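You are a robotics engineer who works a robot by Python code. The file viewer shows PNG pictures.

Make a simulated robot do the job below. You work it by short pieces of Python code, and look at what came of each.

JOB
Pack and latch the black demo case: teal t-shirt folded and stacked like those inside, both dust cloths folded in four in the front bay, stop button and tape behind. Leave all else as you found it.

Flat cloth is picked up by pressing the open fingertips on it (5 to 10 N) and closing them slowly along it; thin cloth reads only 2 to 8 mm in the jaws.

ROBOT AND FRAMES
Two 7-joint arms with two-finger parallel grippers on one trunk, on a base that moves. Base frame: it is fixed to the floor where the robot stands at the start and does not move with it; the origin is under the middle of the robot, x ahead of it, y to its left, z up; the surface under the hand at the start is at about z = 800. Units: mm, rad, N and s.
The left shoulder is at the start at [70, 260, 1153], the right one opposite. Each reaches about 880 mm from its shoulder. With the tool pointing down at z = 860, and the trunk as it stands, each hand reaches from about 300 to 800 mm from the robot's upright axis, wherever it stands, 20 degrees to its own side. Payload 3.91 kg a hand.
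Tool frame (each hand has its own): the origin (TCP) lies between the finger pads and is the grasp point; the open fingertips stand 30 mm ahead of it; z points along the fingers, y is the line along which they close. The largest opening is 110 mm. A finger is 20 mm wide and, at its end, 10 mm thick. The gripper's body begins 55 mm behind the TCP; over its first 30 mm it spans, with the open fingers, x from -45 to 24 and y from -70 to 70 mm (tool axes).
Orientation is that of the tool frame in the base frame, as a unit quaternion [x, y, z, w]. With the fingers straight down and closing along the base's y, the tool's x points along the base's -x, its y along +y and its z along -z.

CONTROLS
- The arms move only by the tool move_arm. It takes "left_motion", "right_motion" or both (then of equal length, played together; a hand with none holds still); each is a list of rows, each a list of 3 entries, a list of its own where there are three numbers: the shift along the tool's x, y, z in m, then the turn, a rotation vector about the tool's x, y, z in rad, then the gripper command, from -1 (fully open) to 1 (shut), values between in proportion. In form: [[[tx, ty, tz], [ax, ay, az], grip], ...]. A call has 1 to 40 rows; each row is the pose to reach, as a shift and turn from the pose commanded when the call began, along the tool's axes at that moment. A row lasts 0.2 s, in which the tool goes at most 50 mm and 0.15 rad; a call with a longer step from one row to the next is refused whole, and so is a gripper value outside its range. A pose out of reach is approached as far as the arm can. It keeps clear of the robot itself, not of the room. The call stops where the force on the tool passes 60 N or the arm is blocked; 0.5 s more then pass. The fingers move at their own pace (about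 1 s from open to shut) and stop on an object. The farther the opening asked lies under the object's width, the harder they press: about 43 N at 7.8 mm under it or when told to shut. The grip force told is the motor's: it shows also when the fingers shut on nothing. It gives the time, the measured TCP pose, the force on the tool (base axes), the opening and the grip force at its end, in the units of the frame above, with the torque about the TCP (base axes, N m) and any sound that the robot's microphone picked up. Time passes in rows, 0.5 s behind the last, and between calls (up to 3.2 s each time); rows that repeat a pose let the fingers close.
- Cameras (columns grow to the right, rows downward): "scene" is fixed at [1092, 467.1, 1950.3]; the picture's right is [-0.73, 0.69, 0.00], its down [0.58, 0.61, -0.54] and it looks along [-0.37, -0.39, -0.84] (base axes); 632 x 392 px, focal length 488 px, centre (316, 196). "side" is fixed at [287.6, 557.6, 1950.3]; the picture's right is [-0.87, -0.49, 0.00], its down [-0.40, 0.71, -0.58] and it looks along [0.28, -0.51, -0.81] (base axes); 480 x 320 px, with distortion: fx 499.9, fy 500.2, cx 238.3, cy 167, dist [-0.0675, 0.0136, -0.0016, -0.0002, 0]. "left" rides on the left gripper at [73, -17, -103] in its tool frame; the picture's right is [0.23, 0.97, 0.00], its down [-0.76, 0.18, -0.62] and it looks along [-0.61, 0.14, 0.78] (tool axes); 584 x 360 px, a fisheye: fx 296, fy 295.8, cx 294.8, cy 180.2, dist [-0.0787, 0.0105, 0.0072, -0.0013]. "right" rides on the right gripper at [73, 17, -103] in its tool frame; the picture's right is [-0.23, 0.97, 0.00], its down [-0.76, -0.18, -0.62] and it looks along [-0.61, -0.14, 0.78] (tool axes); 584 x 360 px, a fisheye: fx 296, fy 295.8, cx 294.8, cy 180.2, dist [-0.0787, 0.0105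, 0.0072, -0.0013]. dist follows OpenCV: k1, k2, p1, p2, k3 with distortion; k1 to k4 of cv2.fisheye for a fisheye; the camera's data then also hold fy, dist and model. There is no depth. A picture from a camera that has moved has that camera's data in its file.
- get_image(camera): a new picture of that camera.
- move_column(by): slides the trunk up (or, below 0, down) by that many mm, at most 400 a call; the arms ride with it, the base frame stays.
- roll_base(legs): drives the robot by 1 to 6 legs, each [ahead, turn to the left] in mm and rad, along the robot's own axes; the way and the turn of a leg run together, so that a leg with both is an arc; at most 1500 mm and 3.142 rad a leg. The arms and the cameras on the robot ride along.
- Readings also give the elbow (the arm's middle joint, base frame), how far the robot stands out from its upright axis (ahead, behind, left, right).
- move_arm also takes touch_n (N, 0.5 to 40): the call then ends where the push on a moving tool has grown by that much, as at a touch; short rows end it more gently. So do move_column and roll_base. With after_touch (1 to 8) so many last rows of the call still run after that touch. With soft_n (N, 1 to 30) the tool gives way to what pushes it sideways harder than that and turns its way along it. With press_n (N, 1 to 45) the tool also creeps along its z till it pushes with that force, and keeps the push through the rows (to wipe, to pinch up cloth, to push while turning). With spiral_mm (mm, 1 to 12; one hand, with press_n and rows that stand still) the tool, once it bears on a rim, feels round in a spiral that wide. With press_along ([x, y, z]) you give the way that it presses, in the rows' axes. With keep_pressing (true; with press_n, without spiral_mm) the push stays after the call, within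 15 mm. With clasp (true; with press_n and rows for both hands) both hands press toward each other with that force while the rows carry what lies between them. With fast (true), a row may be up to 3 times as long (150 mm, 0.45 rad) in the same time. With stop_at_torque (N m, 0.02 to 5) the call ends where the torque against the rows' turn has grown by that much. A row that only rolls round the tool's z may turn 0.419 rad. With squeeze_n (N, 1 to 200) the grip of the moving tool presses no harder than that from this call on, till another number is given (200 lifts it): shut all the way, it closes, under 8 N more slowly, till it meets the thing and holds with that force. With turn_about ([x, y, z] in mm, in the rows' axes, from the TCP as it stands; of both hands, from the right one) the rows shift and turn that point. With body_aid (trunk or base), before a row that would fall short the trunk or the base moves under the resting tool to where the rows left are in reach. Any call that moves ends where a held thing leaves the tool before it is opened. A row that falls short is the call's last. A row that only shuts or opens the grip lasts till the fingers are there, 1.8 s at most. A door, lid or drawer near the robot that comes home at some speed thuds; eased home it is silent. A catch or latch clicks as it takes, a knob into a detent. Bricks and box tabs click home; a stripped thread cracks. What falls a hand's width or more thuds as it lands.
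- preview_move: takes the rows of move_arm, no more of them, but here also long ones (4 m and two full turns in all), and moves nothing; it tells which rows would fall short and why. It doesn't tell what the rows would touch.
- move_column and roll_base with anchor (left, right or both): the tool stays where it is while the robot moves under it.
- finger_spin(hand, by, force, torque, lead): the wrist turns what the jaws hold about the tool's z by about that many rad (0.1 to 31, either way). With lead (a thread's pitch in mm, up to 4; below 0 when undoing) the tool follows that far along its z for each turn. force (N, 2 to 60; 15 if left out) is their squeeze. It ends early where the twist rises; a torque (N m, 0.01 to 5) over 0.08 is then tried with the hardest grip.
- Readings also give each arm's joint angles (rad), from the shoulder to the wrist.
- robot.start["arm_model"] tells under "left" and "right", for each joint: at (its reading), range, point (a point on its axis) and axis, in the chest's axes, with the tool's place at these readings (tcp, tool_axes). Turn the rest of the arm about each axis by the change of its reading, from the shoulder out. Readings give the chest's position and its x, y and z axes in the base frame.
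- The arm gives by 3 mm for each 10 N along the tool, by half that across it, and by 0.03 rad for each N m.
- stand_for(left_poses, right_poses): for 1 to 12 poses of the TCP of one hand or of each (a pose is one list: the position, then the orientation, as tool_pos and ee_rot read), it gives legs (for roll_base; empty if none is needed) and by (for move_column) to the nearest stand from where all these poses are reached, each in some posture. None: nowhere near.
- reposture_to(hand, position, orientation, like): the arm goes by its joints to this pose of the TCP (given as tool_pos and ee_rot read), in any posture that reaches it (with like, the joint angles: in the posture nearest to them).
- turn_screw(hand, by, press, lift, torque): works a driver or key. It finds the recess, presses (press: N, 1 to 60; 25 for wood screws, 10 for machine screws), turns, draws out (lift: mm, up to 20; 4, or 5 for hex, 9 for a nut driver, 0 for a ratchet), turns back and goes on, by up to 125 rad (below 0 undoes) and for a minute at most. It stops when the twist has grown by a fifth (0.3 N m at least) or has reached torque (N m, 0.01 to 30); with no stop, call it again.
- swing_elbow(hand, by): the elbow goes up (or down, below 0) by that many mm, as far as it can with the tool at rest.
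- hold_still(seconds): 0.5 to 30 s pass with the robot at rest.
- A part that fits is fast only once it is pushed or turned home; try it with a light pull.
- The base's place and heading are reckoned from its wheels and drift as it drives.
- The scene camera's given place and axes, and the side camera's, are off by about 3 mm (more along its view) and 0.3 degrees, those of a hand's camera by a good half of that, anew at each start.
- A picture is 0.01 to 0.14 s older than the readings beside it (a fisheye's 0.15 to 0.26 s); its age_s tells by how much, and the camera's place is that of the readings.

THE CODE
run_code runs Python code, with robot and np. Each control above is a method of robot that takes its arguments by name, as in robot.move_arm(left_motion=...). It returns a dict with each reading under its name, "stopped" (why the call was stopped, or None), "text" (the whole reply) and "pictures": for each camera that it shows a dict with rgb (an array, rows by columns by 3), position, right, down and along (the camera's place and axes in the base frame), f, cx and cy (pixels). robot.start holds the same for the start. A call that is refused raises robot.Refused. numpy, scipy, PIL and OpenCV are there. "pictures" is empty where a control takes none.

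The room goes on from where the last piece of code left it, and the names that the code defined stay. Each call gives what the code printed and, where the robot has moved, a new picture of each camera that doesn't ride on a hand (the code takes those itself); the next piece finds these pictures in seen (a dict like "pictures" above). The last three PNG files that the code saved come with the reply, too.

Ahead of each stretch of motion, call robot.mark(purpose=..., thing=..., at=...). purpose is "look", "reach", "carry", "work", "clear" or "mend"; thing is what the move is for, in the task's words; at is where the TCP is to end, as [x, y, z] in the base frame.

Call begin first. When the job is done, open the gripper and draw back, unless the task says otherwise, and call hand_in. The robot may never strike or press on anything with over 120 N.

Request:
begin()

```text
The code runs in /workdir/runs/start0.
t: 0.0
left_tool_pos: [578.4, 180.2, 977.1]
left_ee_rot: [-0.001, 1.0, 0.0, -0.001]
left_contact_force: [0.0, 0.0, 0.0]
left_ft_torque: [0.0, 0.0, 0.0]
left_width: 109.9
left_gripper_force: 0.1
left_joint angles: [1.967, 0.323, -1.991, 1.51, -1.307, 0.393, 2.731]
left_elbow: [414.0, 353.0, 1283.0]
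right_tool_pos: [480.2, -310.5, 1060.1]
right_ee_rot: [0.0, 1.0, 0.0, -0.001]
right_contact_force: [0.0, 0.0, 0.0]
right_ft_torque: [0.0, 0.0, 0.0]
right_width: 109.9
right_gripper_force: 0.1
right_joint angles: [2.337, 0.684, -2.152, 1.953, -1.307, 0.51, 2.737]
right_elbow: [305.0, -479.0, 1356.0]
trunk travel left (down, up): [-663.0, 277.0]
robot x, y, heading: [1.0, -3.2, -0.003]
stands out: [630.0, 280.0, 430.0, 560.0]
chest position: [0.2, -0.1, 1153.2]
chest axes: [[1.0, 0.0, -0.0002], [0.0, 1.0, 0.0001], [0.0002, -0.0001, 1.0]]
at 0 s; pictures: scene, side
```

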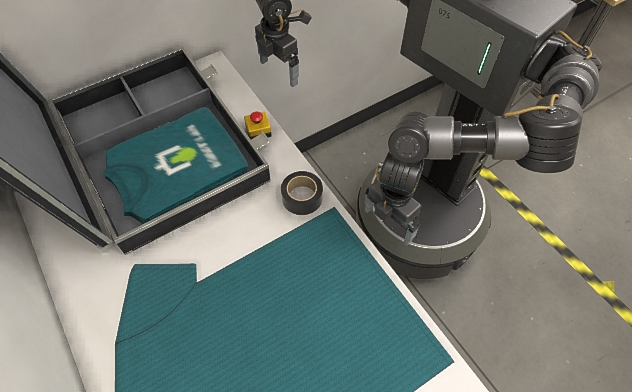

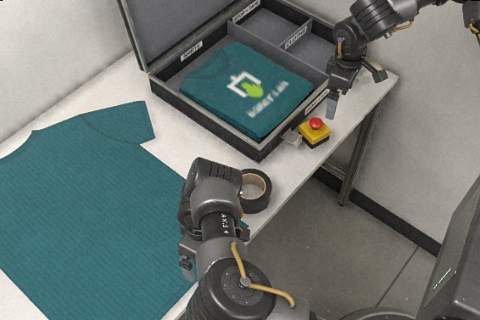

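```python
import numpy as np, cv2, json
from PIL import Image
print(robot.start.keys())
for k,v in robot.start.items():
    if k not in ('pictures','text'): print(k, v)
P={}
for c in ['scene','side','left','right']:
    r=robot.get_image(camera=c)
    p=r['pictures'][c]; P[c]=p
    print(c,{k:v for k,v in p.items() if k!='rgb'})
def save(p,name,s=2,crop=None):
    a=p['rgb'] if isinstance(p,dict) else p
    a=np.asarray(a).astype(np.uint8)
    if crop: a=a[crop[1]:crop[3],crop[0]:crop[2]]
    Image.fromarray(a).resize((int(a.shape[1]*s),int(a.shape[0]*s)),Image.LANCZOS).save(name)
save(P['scene'],'scene.png',2.5);save(P['side'],'side.png',3);save(P['left'],'left.png',2.5);save(P['right'],'right.png',2.5)
P0=dict(P)
```

```text
dict_keys(['stopped', 'text', 't', 'left_tool_pos', 'left_ee_rot', 'left_contact_force', 'left_ft_torque', 'left_width', 'left_gripper_force', 'left_joint angles', 'left_elbow', 'right_tool_pos', 'right_ee_rot', 'right_contact_force', 'right_ft_torque', 'right_width', 'right_gripper_force', 'right_joint angles', 'right_elbow', 'trunk travel left (down, up)', 'robot x, y, heading', 'stands out', 'chest position', 'chest axes', 'pictures', 'arm_model'])
stopped None
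t 0.0
left_tool_pos [578.4, 180.2, 977.1]
left_ee_rot [-0.001, 1.0, 0.0, -0.001]
left_contact_force [0.0, 0.0, 0.0]
left_ft_torque [0.0, 0.0, 0.0]
left_width 109.9
left_gripper_force 0.1
left_joint angles [1.967, 0.323, -1.991, 1.51, -1.307, 0.393, 2.731]
left_elbow [414.0, 353.0, 1283.0]
right_tool_pos [480.2, -310.5, 1060.1]
right_ee_rot [0.0, 1.0, 0.0, -0.001]
right_contact_force [0.0, 0.0, 0.0]
right_ft_torque [0.0, 0.0, 0.0]
right_width 109.9
right_gripper_force 0.1
right_joint angles [2.337, 0.684, -2.152, 1.953, -1.307, 0.51, 2.737]
right_elbow [305.0, -479.0, 1356.0]
trunk travel left (down, up) [-663.0, 277.0]
robot x, y, heading [1.0, -3.2, -0.003]
stands out [630.0, 280.0, 430.0, 560.0]
chest position [0.2, -0.1, 1153.2]
chest axes [[1.0, 0.0, -0.0002], [0.0, 1.0, 0.0001], [0.0002, -0.0001, 1.0]]
arm_model {'left': {'at': [1.96611, 0.32201, -1.9909, 1.50901, -1.30673, 0.392, 2.73179], 'range': [[-1.15192, 2.96706], [-0.40143, 2.56563], [-2.56563, 2.56563], [0.03491, 2.51327], [-1.46608, 1.46608], [-2.00713, 2.00713], [-3.00197, 3.00197]], 'point': [[69.8, 187.9, 0.1], [69.8, 260.2, 0.1], [169.2, 296.2, 41.6], [414.2, 353.1, 130.1], [551.1, 168.5, 85.8], [578.2, 180.4, 14.2], [578.1, 180.4, -40.8]], 'axis': [[0.0, -1.0, 0.0001], [-0.3853, 0.0001, 0.9228], [-0.8754, -0.3165, -0.3655], [0.2327, 0.3868, -0.8923], [-0.8476, -0.3693, -0.3811], [-0.3997, 0.9166, 0.0005], [0.0011, -0.0001, 1.0]], 'slides': [False, False, False, False, False, False, False], 'tcp': [578.0, 180.4, -175.8], 'tool_axes': [[-1.0, -0.0014, 0.0011], [-0.0014, 1.0, 0.0001], [-0.0011, 0.0001, -1.0]]}, 'right': {'at': [2.33647, 0.6833, -2.15147, 1.95302, -1.30795, 0.50999, 2.73615], 'range': [[-1.15192, 2.96706], [-0.40143, 2.56563], [-2.56563, 2.56563], [0.03491, 2.51327], [-1.46608, 1.46608],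 [-2.00713, 2.00713], [-3.00197, 3.00197]], 'point': [[69.8, -187.7, 0.1], [69.8, -260.1, 0.1], [133.2, -331.7, 61.1], [304.9, -478.8, 202.6], [445.2, -295.2, 164.9], [479.9, -310.2, 97.2], [479.9, -310.3, 42.2]], 'axis': [[0.0, -1.0, 0.0001], [0.6932, -0.0001, -0.7208], [0.5589, -0.6313, 0.5376], [-0.33, 0.4254, 0.8427], [0.8023, -0.344, 0.4878], [0.3945, 0.9189, -0.001], [-0.0008, -0.0007, -1.0]], 'slides': [False, False, False, False, False, False, False], 'tcp': [479.8, -310.4, -92.8], 'tool_axes': [[-1.0, 0.0002, 0.0008], [0.0002, 1.0, -0.0007], [-0.0008, -0.0007, -1.0]]}}
scene {'position': array([1092. ,  467.1, 1950.3]), 'right': array([-0.7261,  0.6876,  0.    ]), 'down': array([ 0.5778,  0.6101, -0.5422]), 'along': array([-0.3728, -0.3937, -0.8402]), 'f': 487.6, 'cx': 316.0, 'cy': 196.0, 'age_s': 0.12}
side {'position': array([ 287.6,  557.6, 1950.3]), 'right': array([-0.8733, -0.4872,  0.    ]), 'down': array([-0.3969,  0.7114, -0.58  ]), 'along': array([ 0.2826, -0.5065, -0.8146]), 'f': 499.9, 'cx': 238.3, 'cy': 167.0, 'fy': 500.2, 'dist': array([-0.0675,  0.0136, -0.0016, -0.0002,  0.    ]), 'model': 'radial', 'age_s': 0.119}
left {'position': array([ 507.1,  163.3, 1080.5]), 'right': array([-2.283e-01,  9.736e-01,  7.000e-04]), 'down': array([0.7633, 0.1785, 0.6208]), 'along': array([ 0.6043,  0.1423, -0.7839]), 'f': 296.0, 'cx': 294.8, 'cy': 180.2, 'fy': 295.8, 'dist': array([-0.0787,  0.0105,  0.0072, -0.0013]), 'model': 'fisheye', 'age_s': 0.24}
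right {'position': array([ 408.5, -293.5, 1163.3]), 'right': array([ 0.2277,  0.9737, -0.0013]), 'down': array([ 0.7633, -0.1776,  0.6212]), 'along': array([ 0.6047, -0.1424, -0.7836]), 'f': 296.0, 'cx': 294.8, 'cy': 180.2, 'fy': 295.8, 'dist': array([-0.0787,  0.0105,  0.0072, -0.0013]), 'model': 'fisheye', 'age_s': 0.22}
at 0 s; pictures: side.png, left.png, right.png
```

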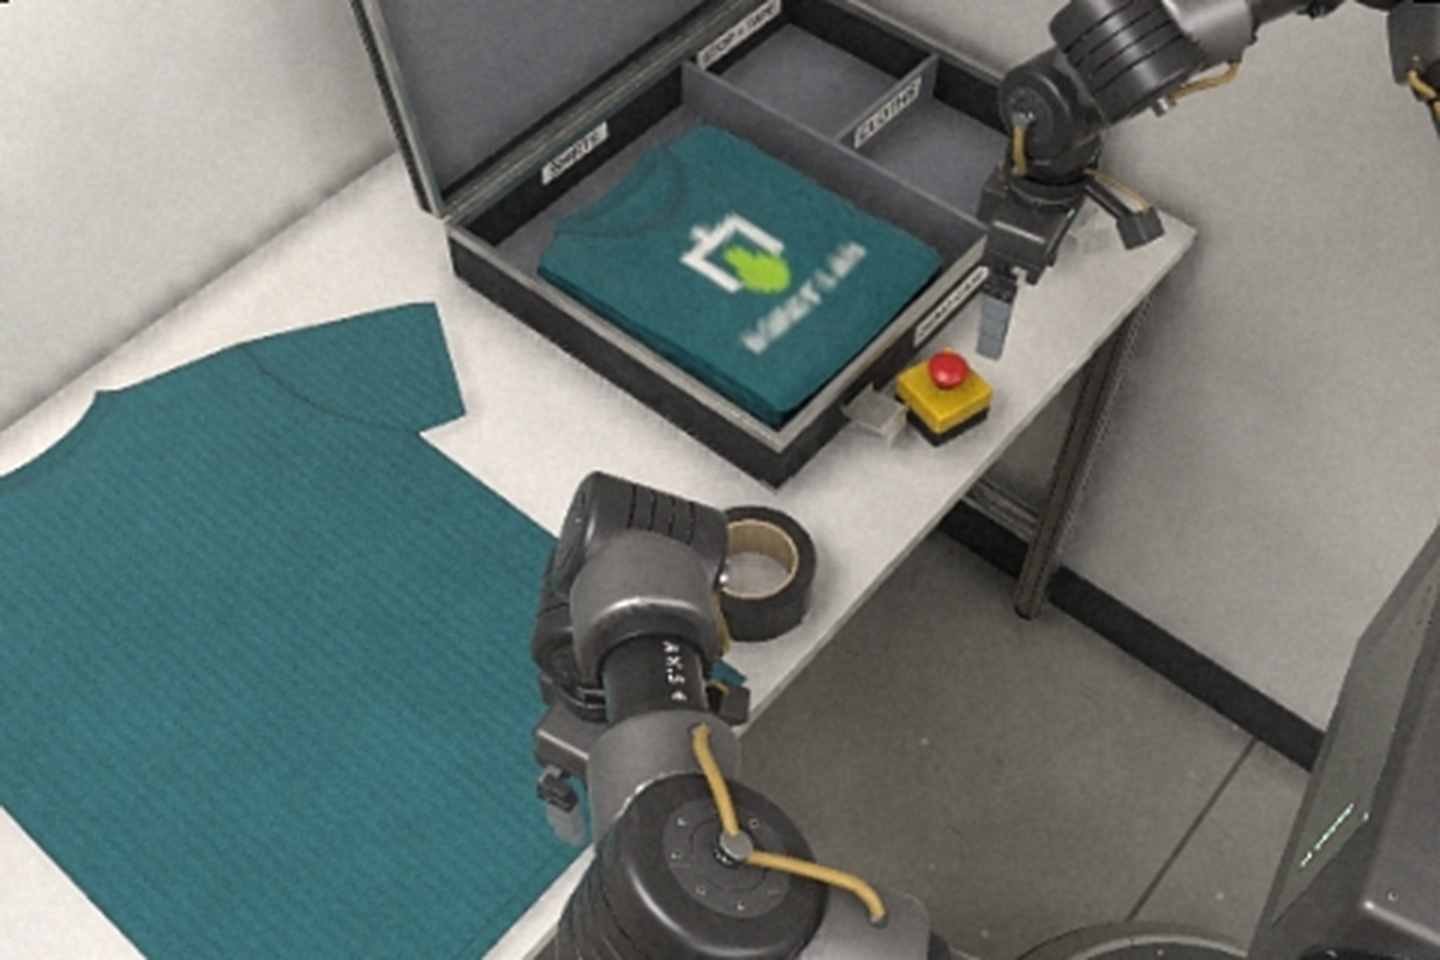

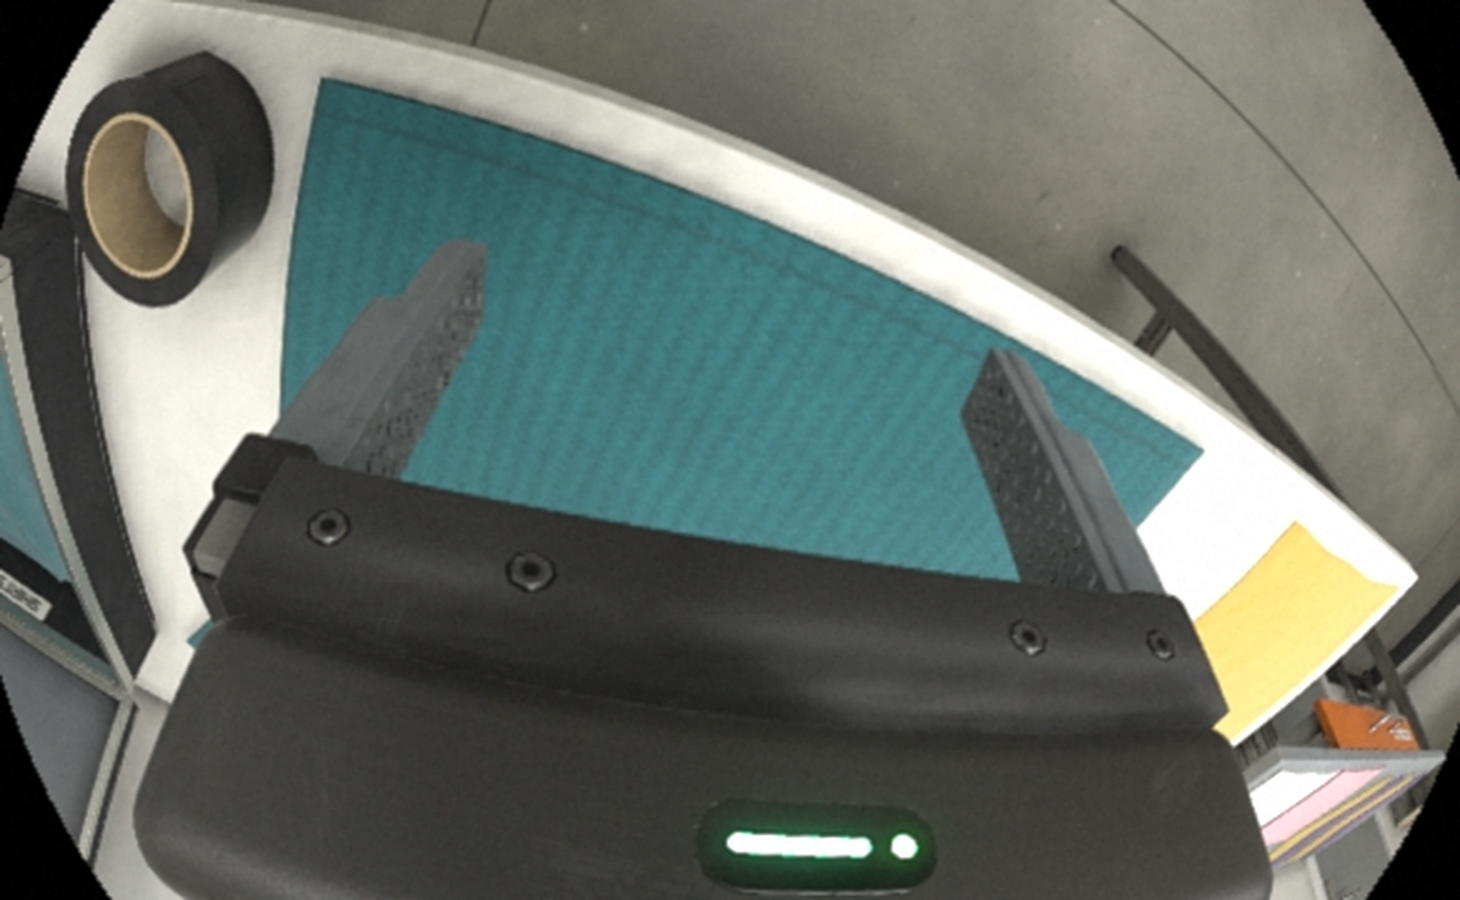

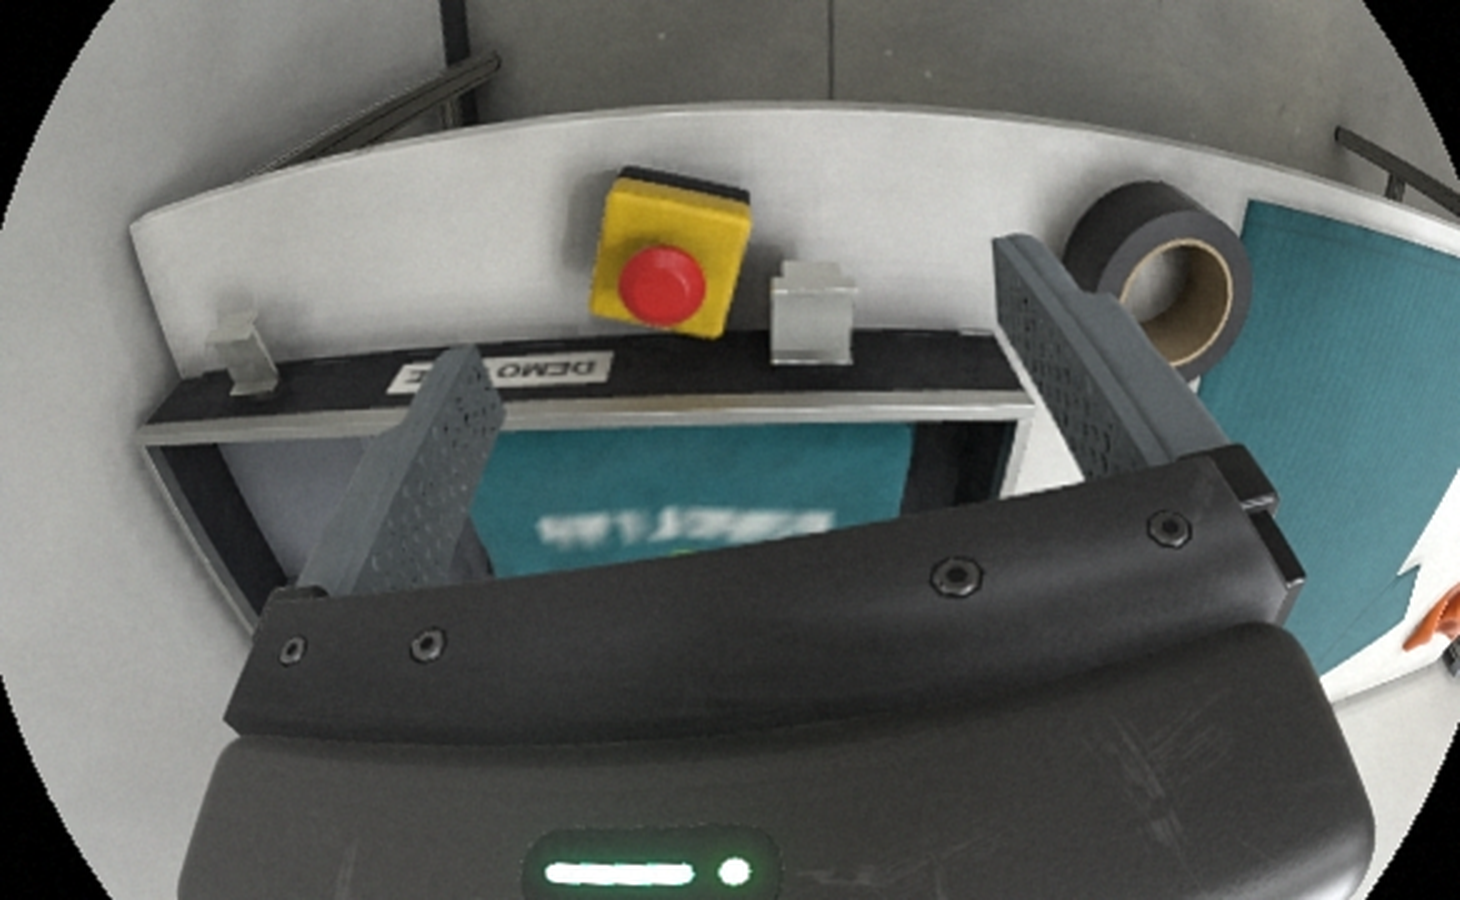

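View /workdir/runs/start0/scene.png

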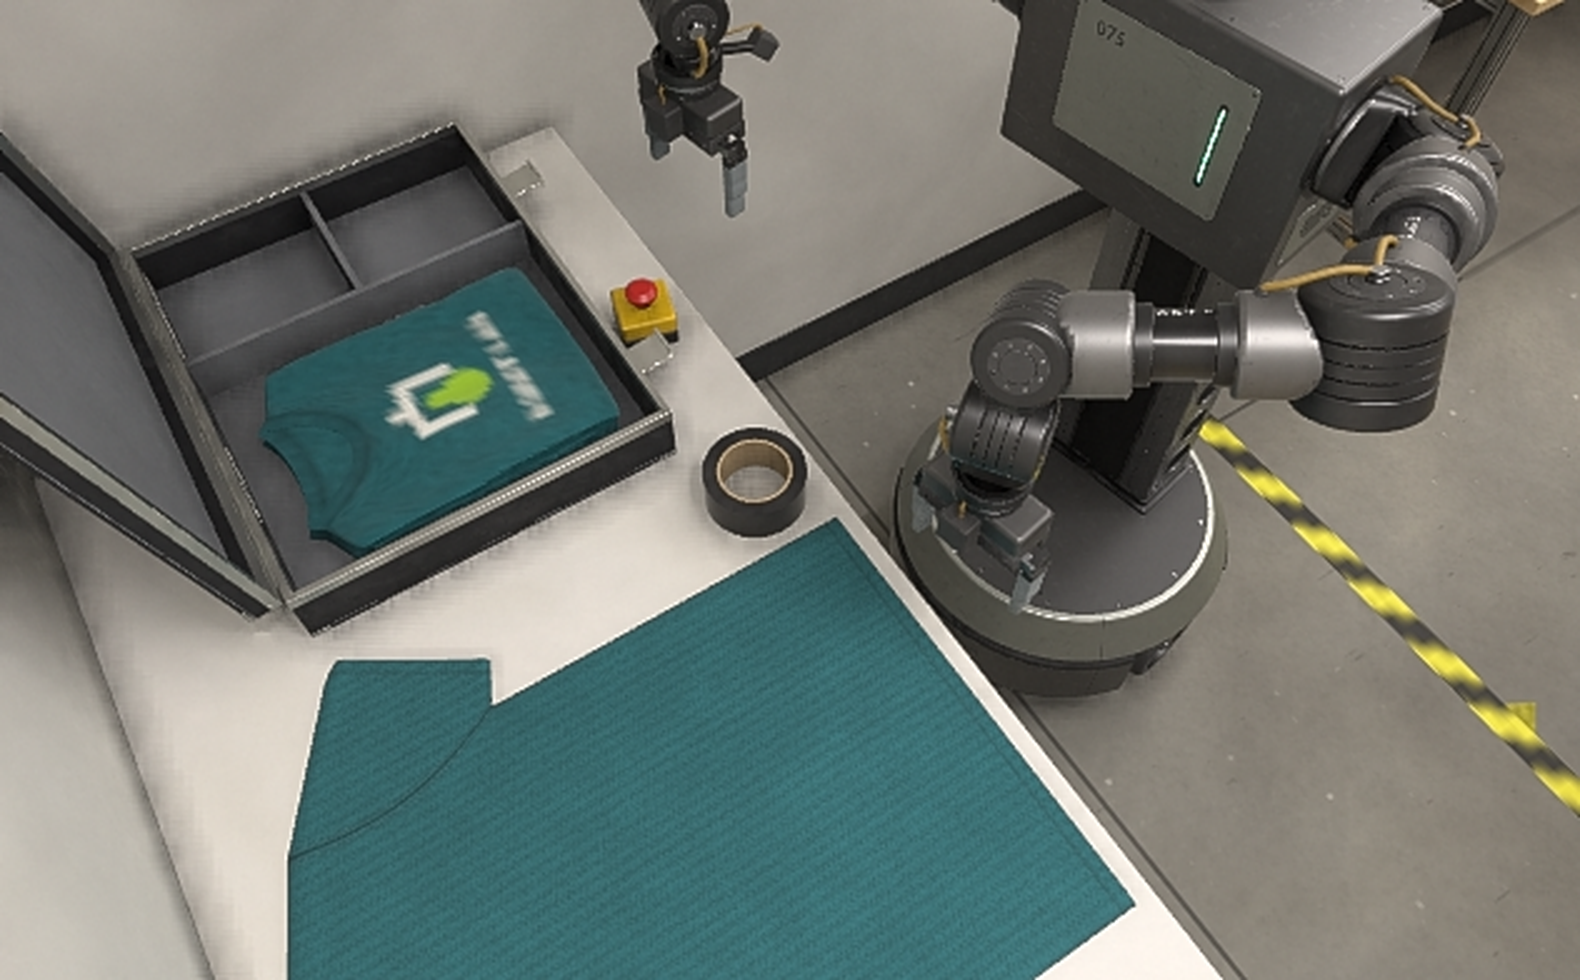

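```python
from scipy.spatial.transform import Rotation as Rot
def proj(p,X):
    X=np.asarray(X,float); d=X-p['position']
    x=d@p['right'];y=d@p['down'];z=d@p['along']
    fx=p['f'];fy=p.get('fy',fx);m=p.get('model')
    if m=='fisheye':
        r=np.sqrt(x*x+y*y)+1e-9; th=np.arctan2(r,z);k=p['dist']
        td=th*(1+k[0]*th**2+k[1]*th**4+k[2]*th**6+k[3]*th**8)
        u=fx*td*x/r+p['cx'];v=fy*td*y/r+p['cy']
        bad=th>1.25
        u=np.where(bad,-1e4,u);v=np.where(bad,-1e4,v)
    else:
        zz=np.where(z>1,z,1)
        a=x/zz;b=y/zz
        if m=='radial':
            k=p['dist'];r2=a*a+b*b;g=1+k[0]*r2+k[1]*r2**2+k[4]*r2**3
            a,b=a*g+2*k[2]*a*b+k[3]*(r2+2*a*a), b*g+k[2]*(r2+2*b*b)+2*k[3]*a*b
        u=fx*a+p['cx'];v=fy*b+p['cy']
        u=np.where(z>1,u,-1e4)
    return np.stack([u,v],-1)
def ray(p,u,v):
    fx=p['f'];fy=p.get('fy',fx);m=p.get('model')
    a=(u-p['cx'])/fx;b=(v-p['cy'])/fy
    if m=='fisheye':
        td=np.hypot(a,b)+1e-12;th=td;k=p['dist']
        for i in range(30): th=td/(1+k[0]*th**2+k[1]*th**4+k[2]*th**6+k[3]*th**8)
        d=np.array([np.sin(th)*a/td,np.sin(th)*b/td,np.cos(th)])
    elif m=='radial':
        q=cv2.undistortPoints(np.array([[[a,b]]],float),np.eye(3),np.array(p['dist'],float))[0,0]
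        d=np.array([q[0],q[1],1])
    else: d=np.array([a,b,1])
    w=d[0]*p['right']+d[1]*p['down']+d[2]*p['along']
    return w/np.linalg.norm(w)
def onz(p,u,v,z=800,s=1):
    if s!=1: u=(u+.5)/s-.5; v=(v+.5)/s-.5
    w=ray(p,u,v);return p['position']+w*(z-p['position'][2])/w[2]
def tri(obs):
    A=np.zeros((3,3));b=np.zeros(3);L=[]
    for p,u,v,s in obs:
        w=ray(p,(u+.5)/s-.5,(v+.5)/s-.5);M=np.eye(3)-np.outer(w,w);A+=M;b+=M@p['position'];L.append((M,p['position']))
    X=np.linalg.solve(A,b)
    return X.round(1),[round(float(np.linalg.norm(M@(X-o))),1) for M,o in L]
def ortho(p,z=800,xr=(300,1300),yr=(-900,1100),res=1.5,grid=100,name=None):
    # picture: up=+x, left=+y
    xs=np.arange(xr[1],xr[0],-res);ys=np.arange(yr[1],yr[0],-res)
    Xg,Yg=np.meshgrid(xs,ys,indexing='ij')
    uv=proj(p,np.stack([Xg,Yg,np.full_like(Xg,z)],-1)).astype(np.float32)
    im=cv2.remap(np.ascontiguousarray(p['rgb']).astype(np.uint8),uv[...,0],uv[...,1],cv2.INTER_CUBIC)
    if grid:
        ov=im.copy()
        for x in range(int(np.ceil(xr[0]/grid)*grid),xr[1]+1,grid):
            r=int(round((xr[1]-x)/res));cv2.line(ov,(0,r),(im.shape[1],r),(255,0,0),1)
        for y in range(int(np.ceil(yr[0]/grid)*grid),yr[1]+1,grid):
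            c=int(round((yr[1]-y)/res));cv2.line(ov,(c,0),(c,im.shape[0]),(255,0,0),1)
        im=cv2.addWeighted(ov,.35,im,.65,0)
        for x in range(int(np.ceil(xr[0]/grid)*grid),xr[1]+1,grid):
            r=int(round((xr[1]-x)/res));cv2.putText(im,str(x),(2,r-2),0,.42,(255,60,0),1)
        for y in range(int(np.ceil(yr[0]/grid)*grid),yr[1]+1,grid):
            c=int(round((yr[1]-y)/res));cv2.putText(im,str(y),(c+2,12),0,.42,(255,60,0),1)
    if name: Image.fromarray(im).save(name)
    return im
ortho(P['scene'],name='o1.png',yr=(-900,900),xr=(300,1400),res=1.25);ortho(P['side'],name='o2.png',yr=(-900,900),xr=(300,1400),res=1.25);
ortho(P['left'],name='o3.png',yr=(-400,1500),xr=(300,1400),res=1.25);
```

```text
at 0 s; pictures: o1.png, o2.png, o3.png
```

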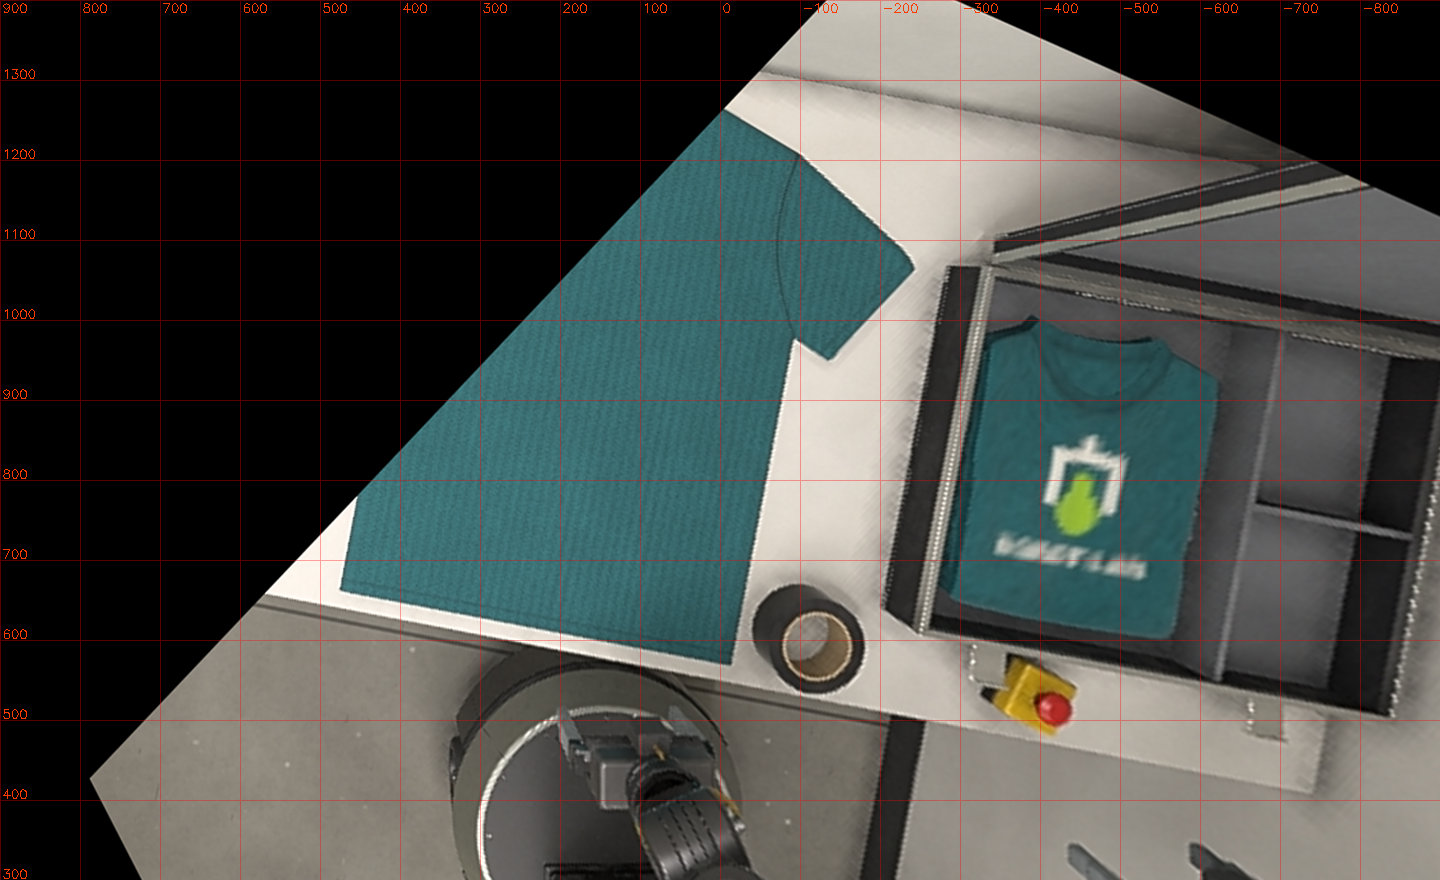

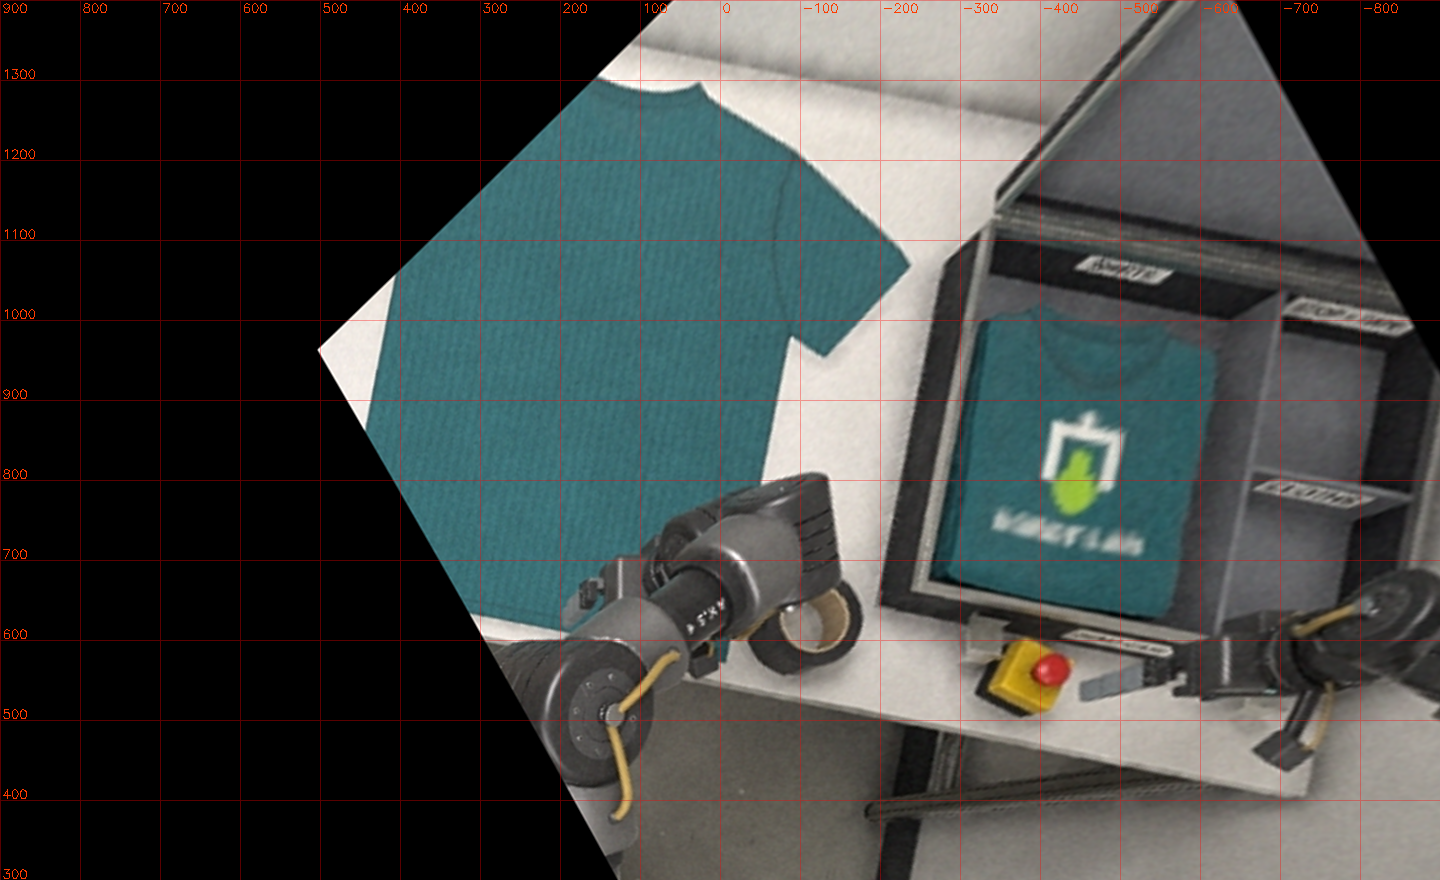

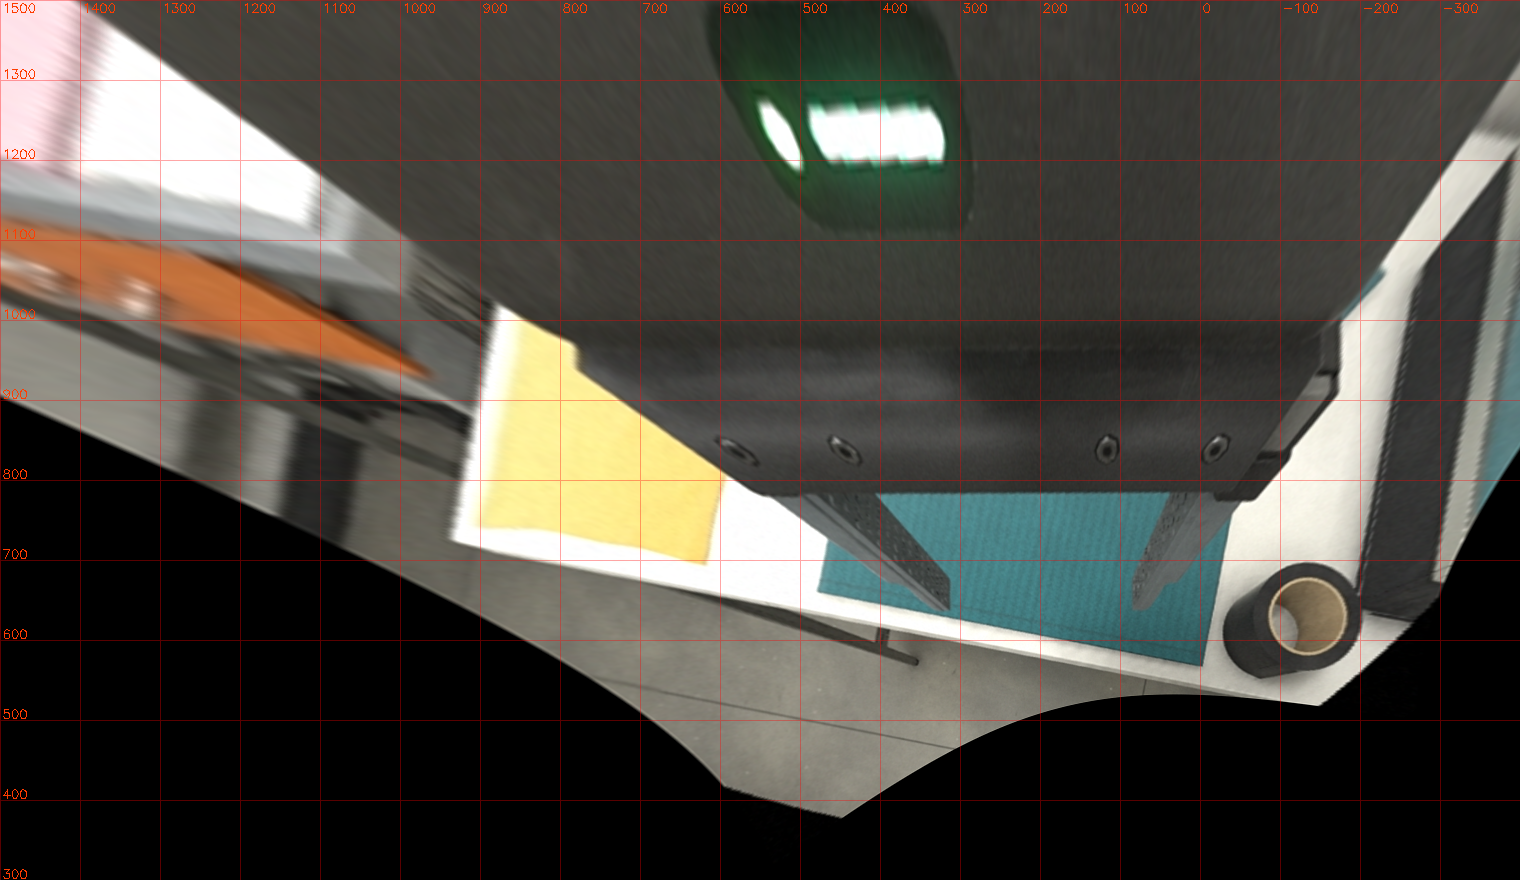

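```python
ANG=np.radians(-10.55)
U=np.array([np.cos(ANG),np.sin(ANG),0]);V=np.array([-np.sin(ANG),np.cos(ANG),0]);Z=np.array([0,0,1.])
RT=np.stack([U,V,Z],1)
def T2B(p): return RT@np.asarray(p,float)
def B2T(p): return RT.T@np.asarray(p,float)
def orthoT(p,z=800,ur=(450,1400),vr=(-750,1150),res=1.25,grid=100,name=None,zfun=None):
    xs=np.arange(ur[1],ur[0],-res);ys=np.arange(vr[1],vr[0],-res)
    Xg,Yg=np.meshgrid(xs,ys,indexing='ij')
    W=np.stack([Xg,Yg,np.full_like(Xg,z)],-1)@RT.T
    uv=proj(p,W).astype(np.float32)
    im=cv2.remap(np.ascontiguousarray(p['rgb']).astype(np.uint8),uv[...,0],uv[...,1],cv2.INTER_CUBIC)
    if grid:
        ov=im.copy()
        XS=range(int(np.ceil(ur[0]/grid)*grid),int(ur[1])+1,grid);YS=range(int(np.ceil(vr[0]/grid)*grid),int(vr[1])+1,grid)
        for x in XS:
            r=int(round((ur[1]-x)/res));cv2.line(ov,(0,r),(im.shape[1],r),(255,0,0),1)
        for y in YS:
            c=int(round((vr[1]-y)/res));cv2.line(ov,(c,0),(c,im.shape[0]),(255,0,0),1)
        im=cv2.addWeighted(ov,.35,im,.65,0)
        for x in XS:
            r=int(round((ur[1]-x)/res));cv2.putText(im,str(x),(2,r-2),0,.42,(255,60,0),1)
        for y in YS:
            c=int(round((vr[1]-y)/res));cv2.putText(im,str(y),(c+2,12),0,.42,(255,60,0),1)
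    if name: Image.fromarray(im).save(name)
    return im
def triT(obs):
    X,e=tri(obs);return B2T(X).round(1),e
sc,sd,le,ri=P0['scene'],P0['side'],P0['left'],P0['right']
print('case top FL',triT([(sc,671,412,2.5),(sd,778,445,3),(ri,1033,408,2.5)]))
print('case bot FL',triT([(sc,675,452,2.5),(sd,777,488,3),(ri,995,330,2.5)]))
print('case top BL',triT([(sc,290,606,2.5),(sd,447,229,3)]))
print('case bot BL',triT([(sc,313,635,2.5),(sd,453,273,3)]))
print('case top FR',triT([(sc,454,123,2.5),(ri,138,432,2.5)]))
print('table FR',triT([(sc,553,128,2.5),(sd,1196,231,3),(ri,132,224,2.5)]))
print('sleeve a',triT([(sc,490,659,2.5),(sd,466,413,3)]))
print('sleeve b',triT([(sc,336,660,2.5),(sd,435,302,3)]))
print('armpit',triT([(sc,494,706,2.5),(sd,419,432,3)]))
print('hem R',triT([(sc,837,517,2.5),(le,322,78,2.5),(ri,1249,200,2.5)]))
print('hem L',triT([(sc,1135,905,2.5),(le,1204,451,2.5)]))
print('button top',triT([(sc,641,290,2.5),(sd,949,367,3),(ri,662,290,2.5)]))
print('tape top',triT([(sc,754,470,2.5),(le,138,195,2.5),(ri,1173,302,2.5)]))
print('logo',triT([(sc,462,387,2.5),(sd,760,268,3)]))
print('divider T',triT([(sc,305,193,2.5),(sd,935,56,3)]))
orthoT(ri,name='o1.png',vr=(-750,1250),ur=(450,1450),res=1.3)
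save(ri,'o2.png',8,crop=(500,160,584,300))
save(le,'o3.png',6,crop=(440,170,584,360))
```

```text
case top FL (array([665.2, -74.8, 876.3]), [4.6, 2.9, 3.5])
case bot FL (array([665.1, -75.8, 802.6]), [4.4, 3.3, 7.4])
case top BL (array([1101.3,  -79.5,  871. ]), [1.5, 1.5])
case bot BL (array([1099.5,  -74.9,  812.1]), [1.5, 1.5])
case top FR (array([ 663.7, -666.8,  852.8]), [0.7, 0.7])
table FR (array([ 531.2, -657.7,  787.3]), [3.1, 5.2, 6.5])
sleeve a (array([957.6,  46.8, 807.4]), [1.9, 1.9])
sleeve b (array([1090.7,  -39.1,  804.3]), [2.3, 2.3])
armpit (array([976.5,  93.7, 806. ]), [0.5, 0.5])
hem R (array([559.6,  97.7, 799.9]), [4.9, 3.9, 1.8])
hem L (array([563.6, 590.3, 800.3]), [1.9, 1.9])
button top (array([ 602.2, -257.1,  865.9]), [4.6, 2.2, 4.9])
tape top (array([617.4,  20.2, 840.7]), [6.2, 4.5, 3.2])
logo (array([ 838.8, -263.5,  840.9]), [1.6, 1.6])
divider T (array([ 879. , -630.1,  867.3]), [1.4, 1.4])
at 0 s; pictures: o1.png, o2.png, o3.png
```

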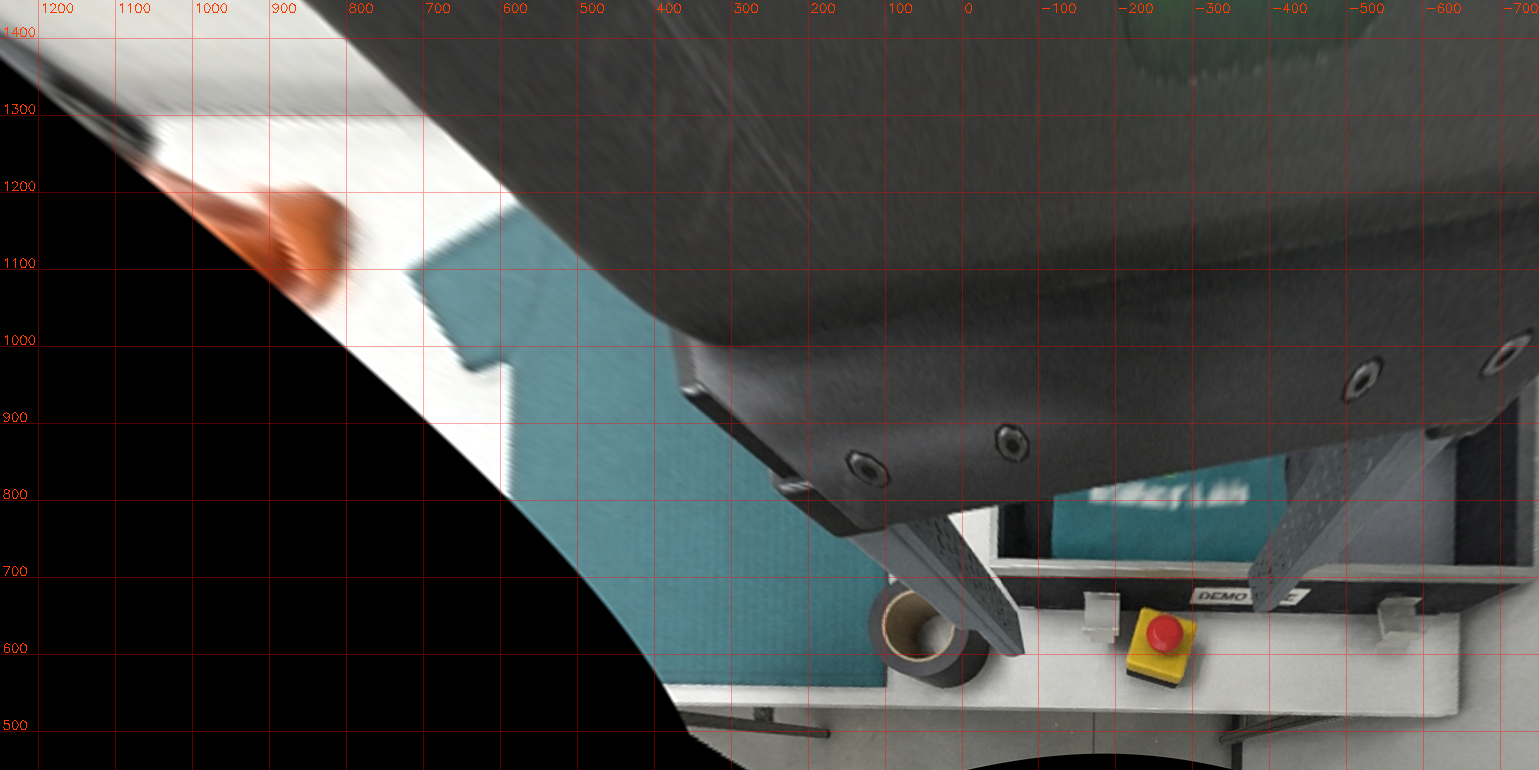

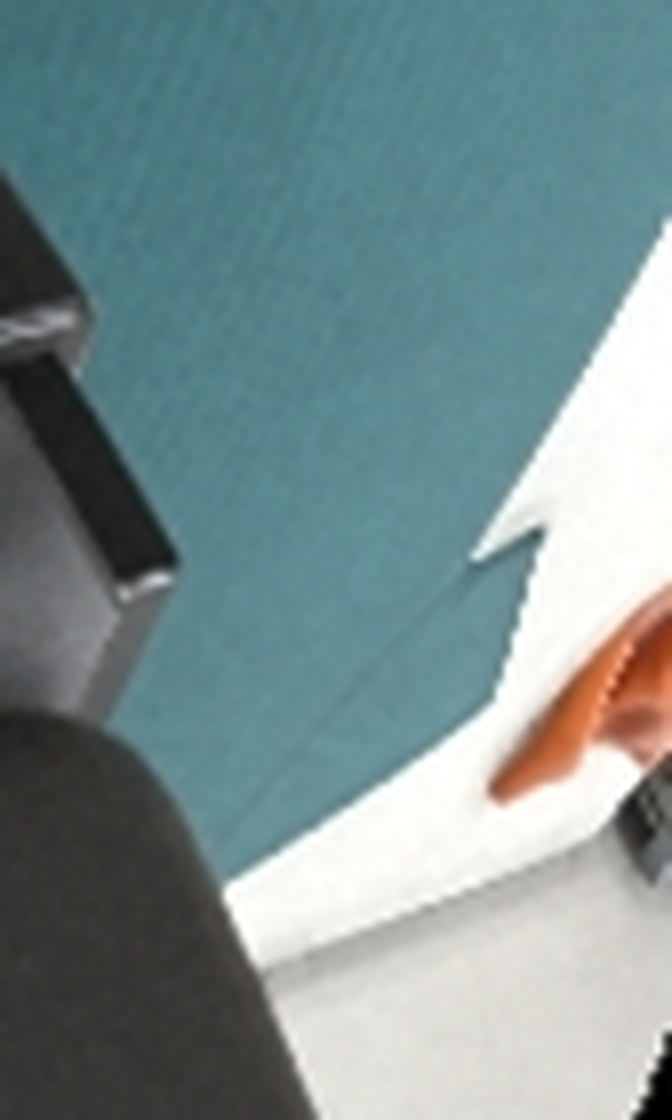

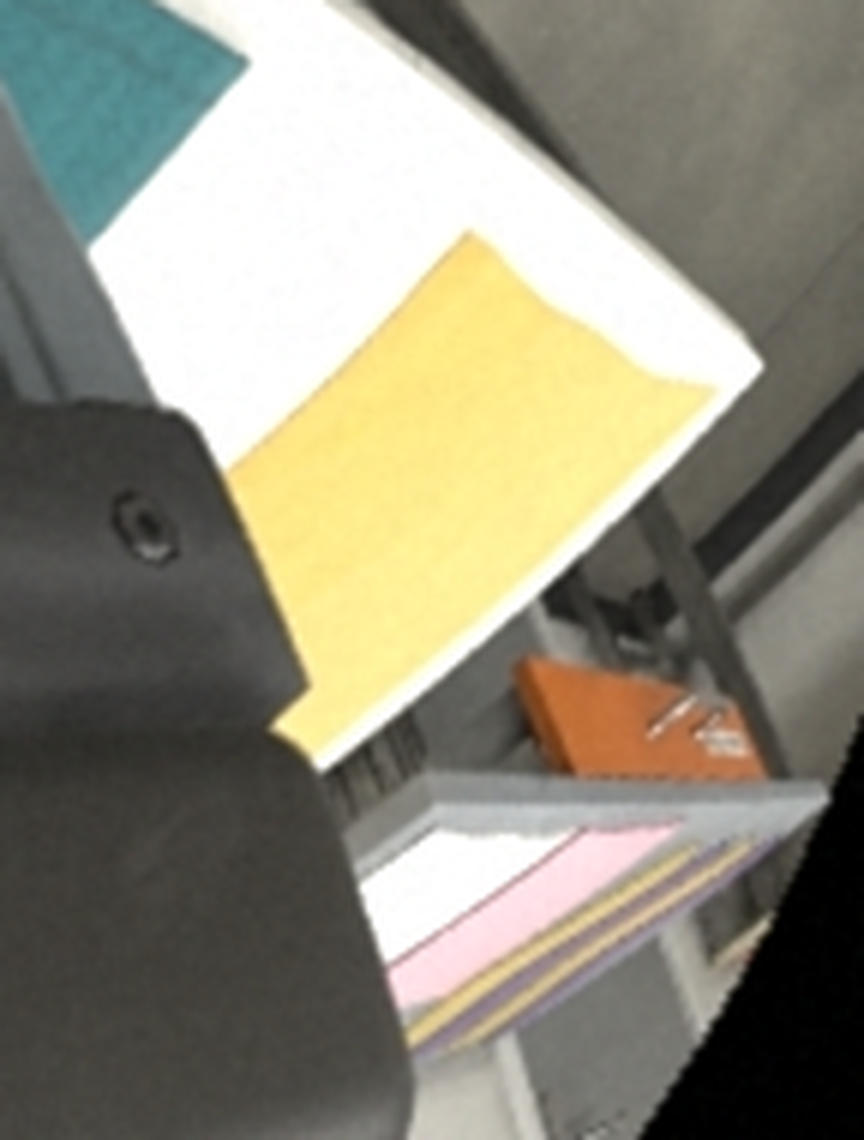

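```python
def overlay(p,lines,name,s=2.5,crop=None):
    a=np.asarray(p['rgb']).astype(np.uint8)
    im=np.array(Image.fromarray(a).resize((int(a.shape[1]*s),int(a.shape[0]*s)),Image.LANCZOS))
    for L,col in lines:
        L=np.asarray(L,float)
        if len(L)>1:
            L=np.concatenate([np.linspace(L[i],L[i+1],12) for i in range(len(L)-1)])
        uv=(proj(p,L)+.5)*s-.5
        if len(L)==1:
            cv2.drawMarker(im,tuple(int(round(x)) for x in uv[0]),col,cv2.MARKER_CROSS,14,1)
        for i in range(len(uv)-1):
            if uv[i,0]>-5000 and uv[i+1,0]>-5000: cv2.line(im,tuple(int(round(x)) for x in uv[i]),tuple(int(round(x)) for x in uv[i+1]),col,1,cv2.LINE_AA)
    if crop: im=im[int(crop[1]*s):int(crop[3]*s),int(crop[0]*s):int(crop[2]*s)]
    Image.fromarray(im).save(name)
def circ(c,r,n=36):
    t=np.linspace(0,2*np.pi,n+1);return np.array(c)+r*np.stack([np.cos(t),np.sin(t),0*t],1)
def onplane(p,u,v,n,d,s=1):
    w=ray(p,(u+.5)/s-.5,(v+.5)/s-.5);n=np.array(n,float);return p['position']+w*(d-p['position']@n)/(w@n)
overlay(sc,[(circ([0,0,0],260),(255,0,0)),(circ([0,0,150],275),(0,255,0)),(circ([0,0,270],240),(0,0,255)),([[0,0,0],[0,0,1300]],(255,255,0))],'o1.png',s=4,crop=(330,0,632,300))
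# symmetric pairs
for nm,a,b in [('chest bottom front',(1001,132),(1258,287)),('col front bottom',(1056,448),(1143,512))]:
    best=None
    for z in range(100,1400,2):
        A=onz(sc,*a,z=z,s=2.5);B=onz(sc,*b,z=z,s=2.5)
        e=abs(A[1]+B[1])
        if best is None or e<best[0]: best=(e,A.round(),B.round())
    print(nm,best)
print('leg foot R',triT([(sd,1026,615,3),(ri,498,62,2.5)]))
print('leg foot L',triT([(le,1120,250,2.5),(ri,1339,133,2.5)]))
print('wall floor', [B2T(onz(sc,*q,z=0,s=2.5)).round() for q in [(760,382),(1100,212)]],[B2T(onz(sd,*q,z=0,s=3)).round() for q in [(940,535),(1305,768)]])
orthoT(sc,name='o2.png',vr=(-750,700),res=1.0);orthoT(sd,name='o3.png',vr=(-750,700),res=1.0);
```

```text
chest bottom front (np.float64(0.7297013350615202), array([ 153., -172.,  994.]), array([138., 171., 994.]))
col front bottom (np.float64(0.4320833968106399), array([-68., -92., 222.]), array([-73.,  92., 222.]))
leg foot R (array([ 565.2, -599.4,   12.8]), [2.8, 2.8])
leg foot L (array([ 577.4, 1015. ,   18.7]), [5.4, 5.4])
wall floor [array([ 215., -651.,    0.]), array([-678., -645.,    0.])] [array([ 756., -644.,    0.]), array([ 118., -647.,    0.])]
at 0 s; pictures: o1.png, o2.png, o3.png
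```

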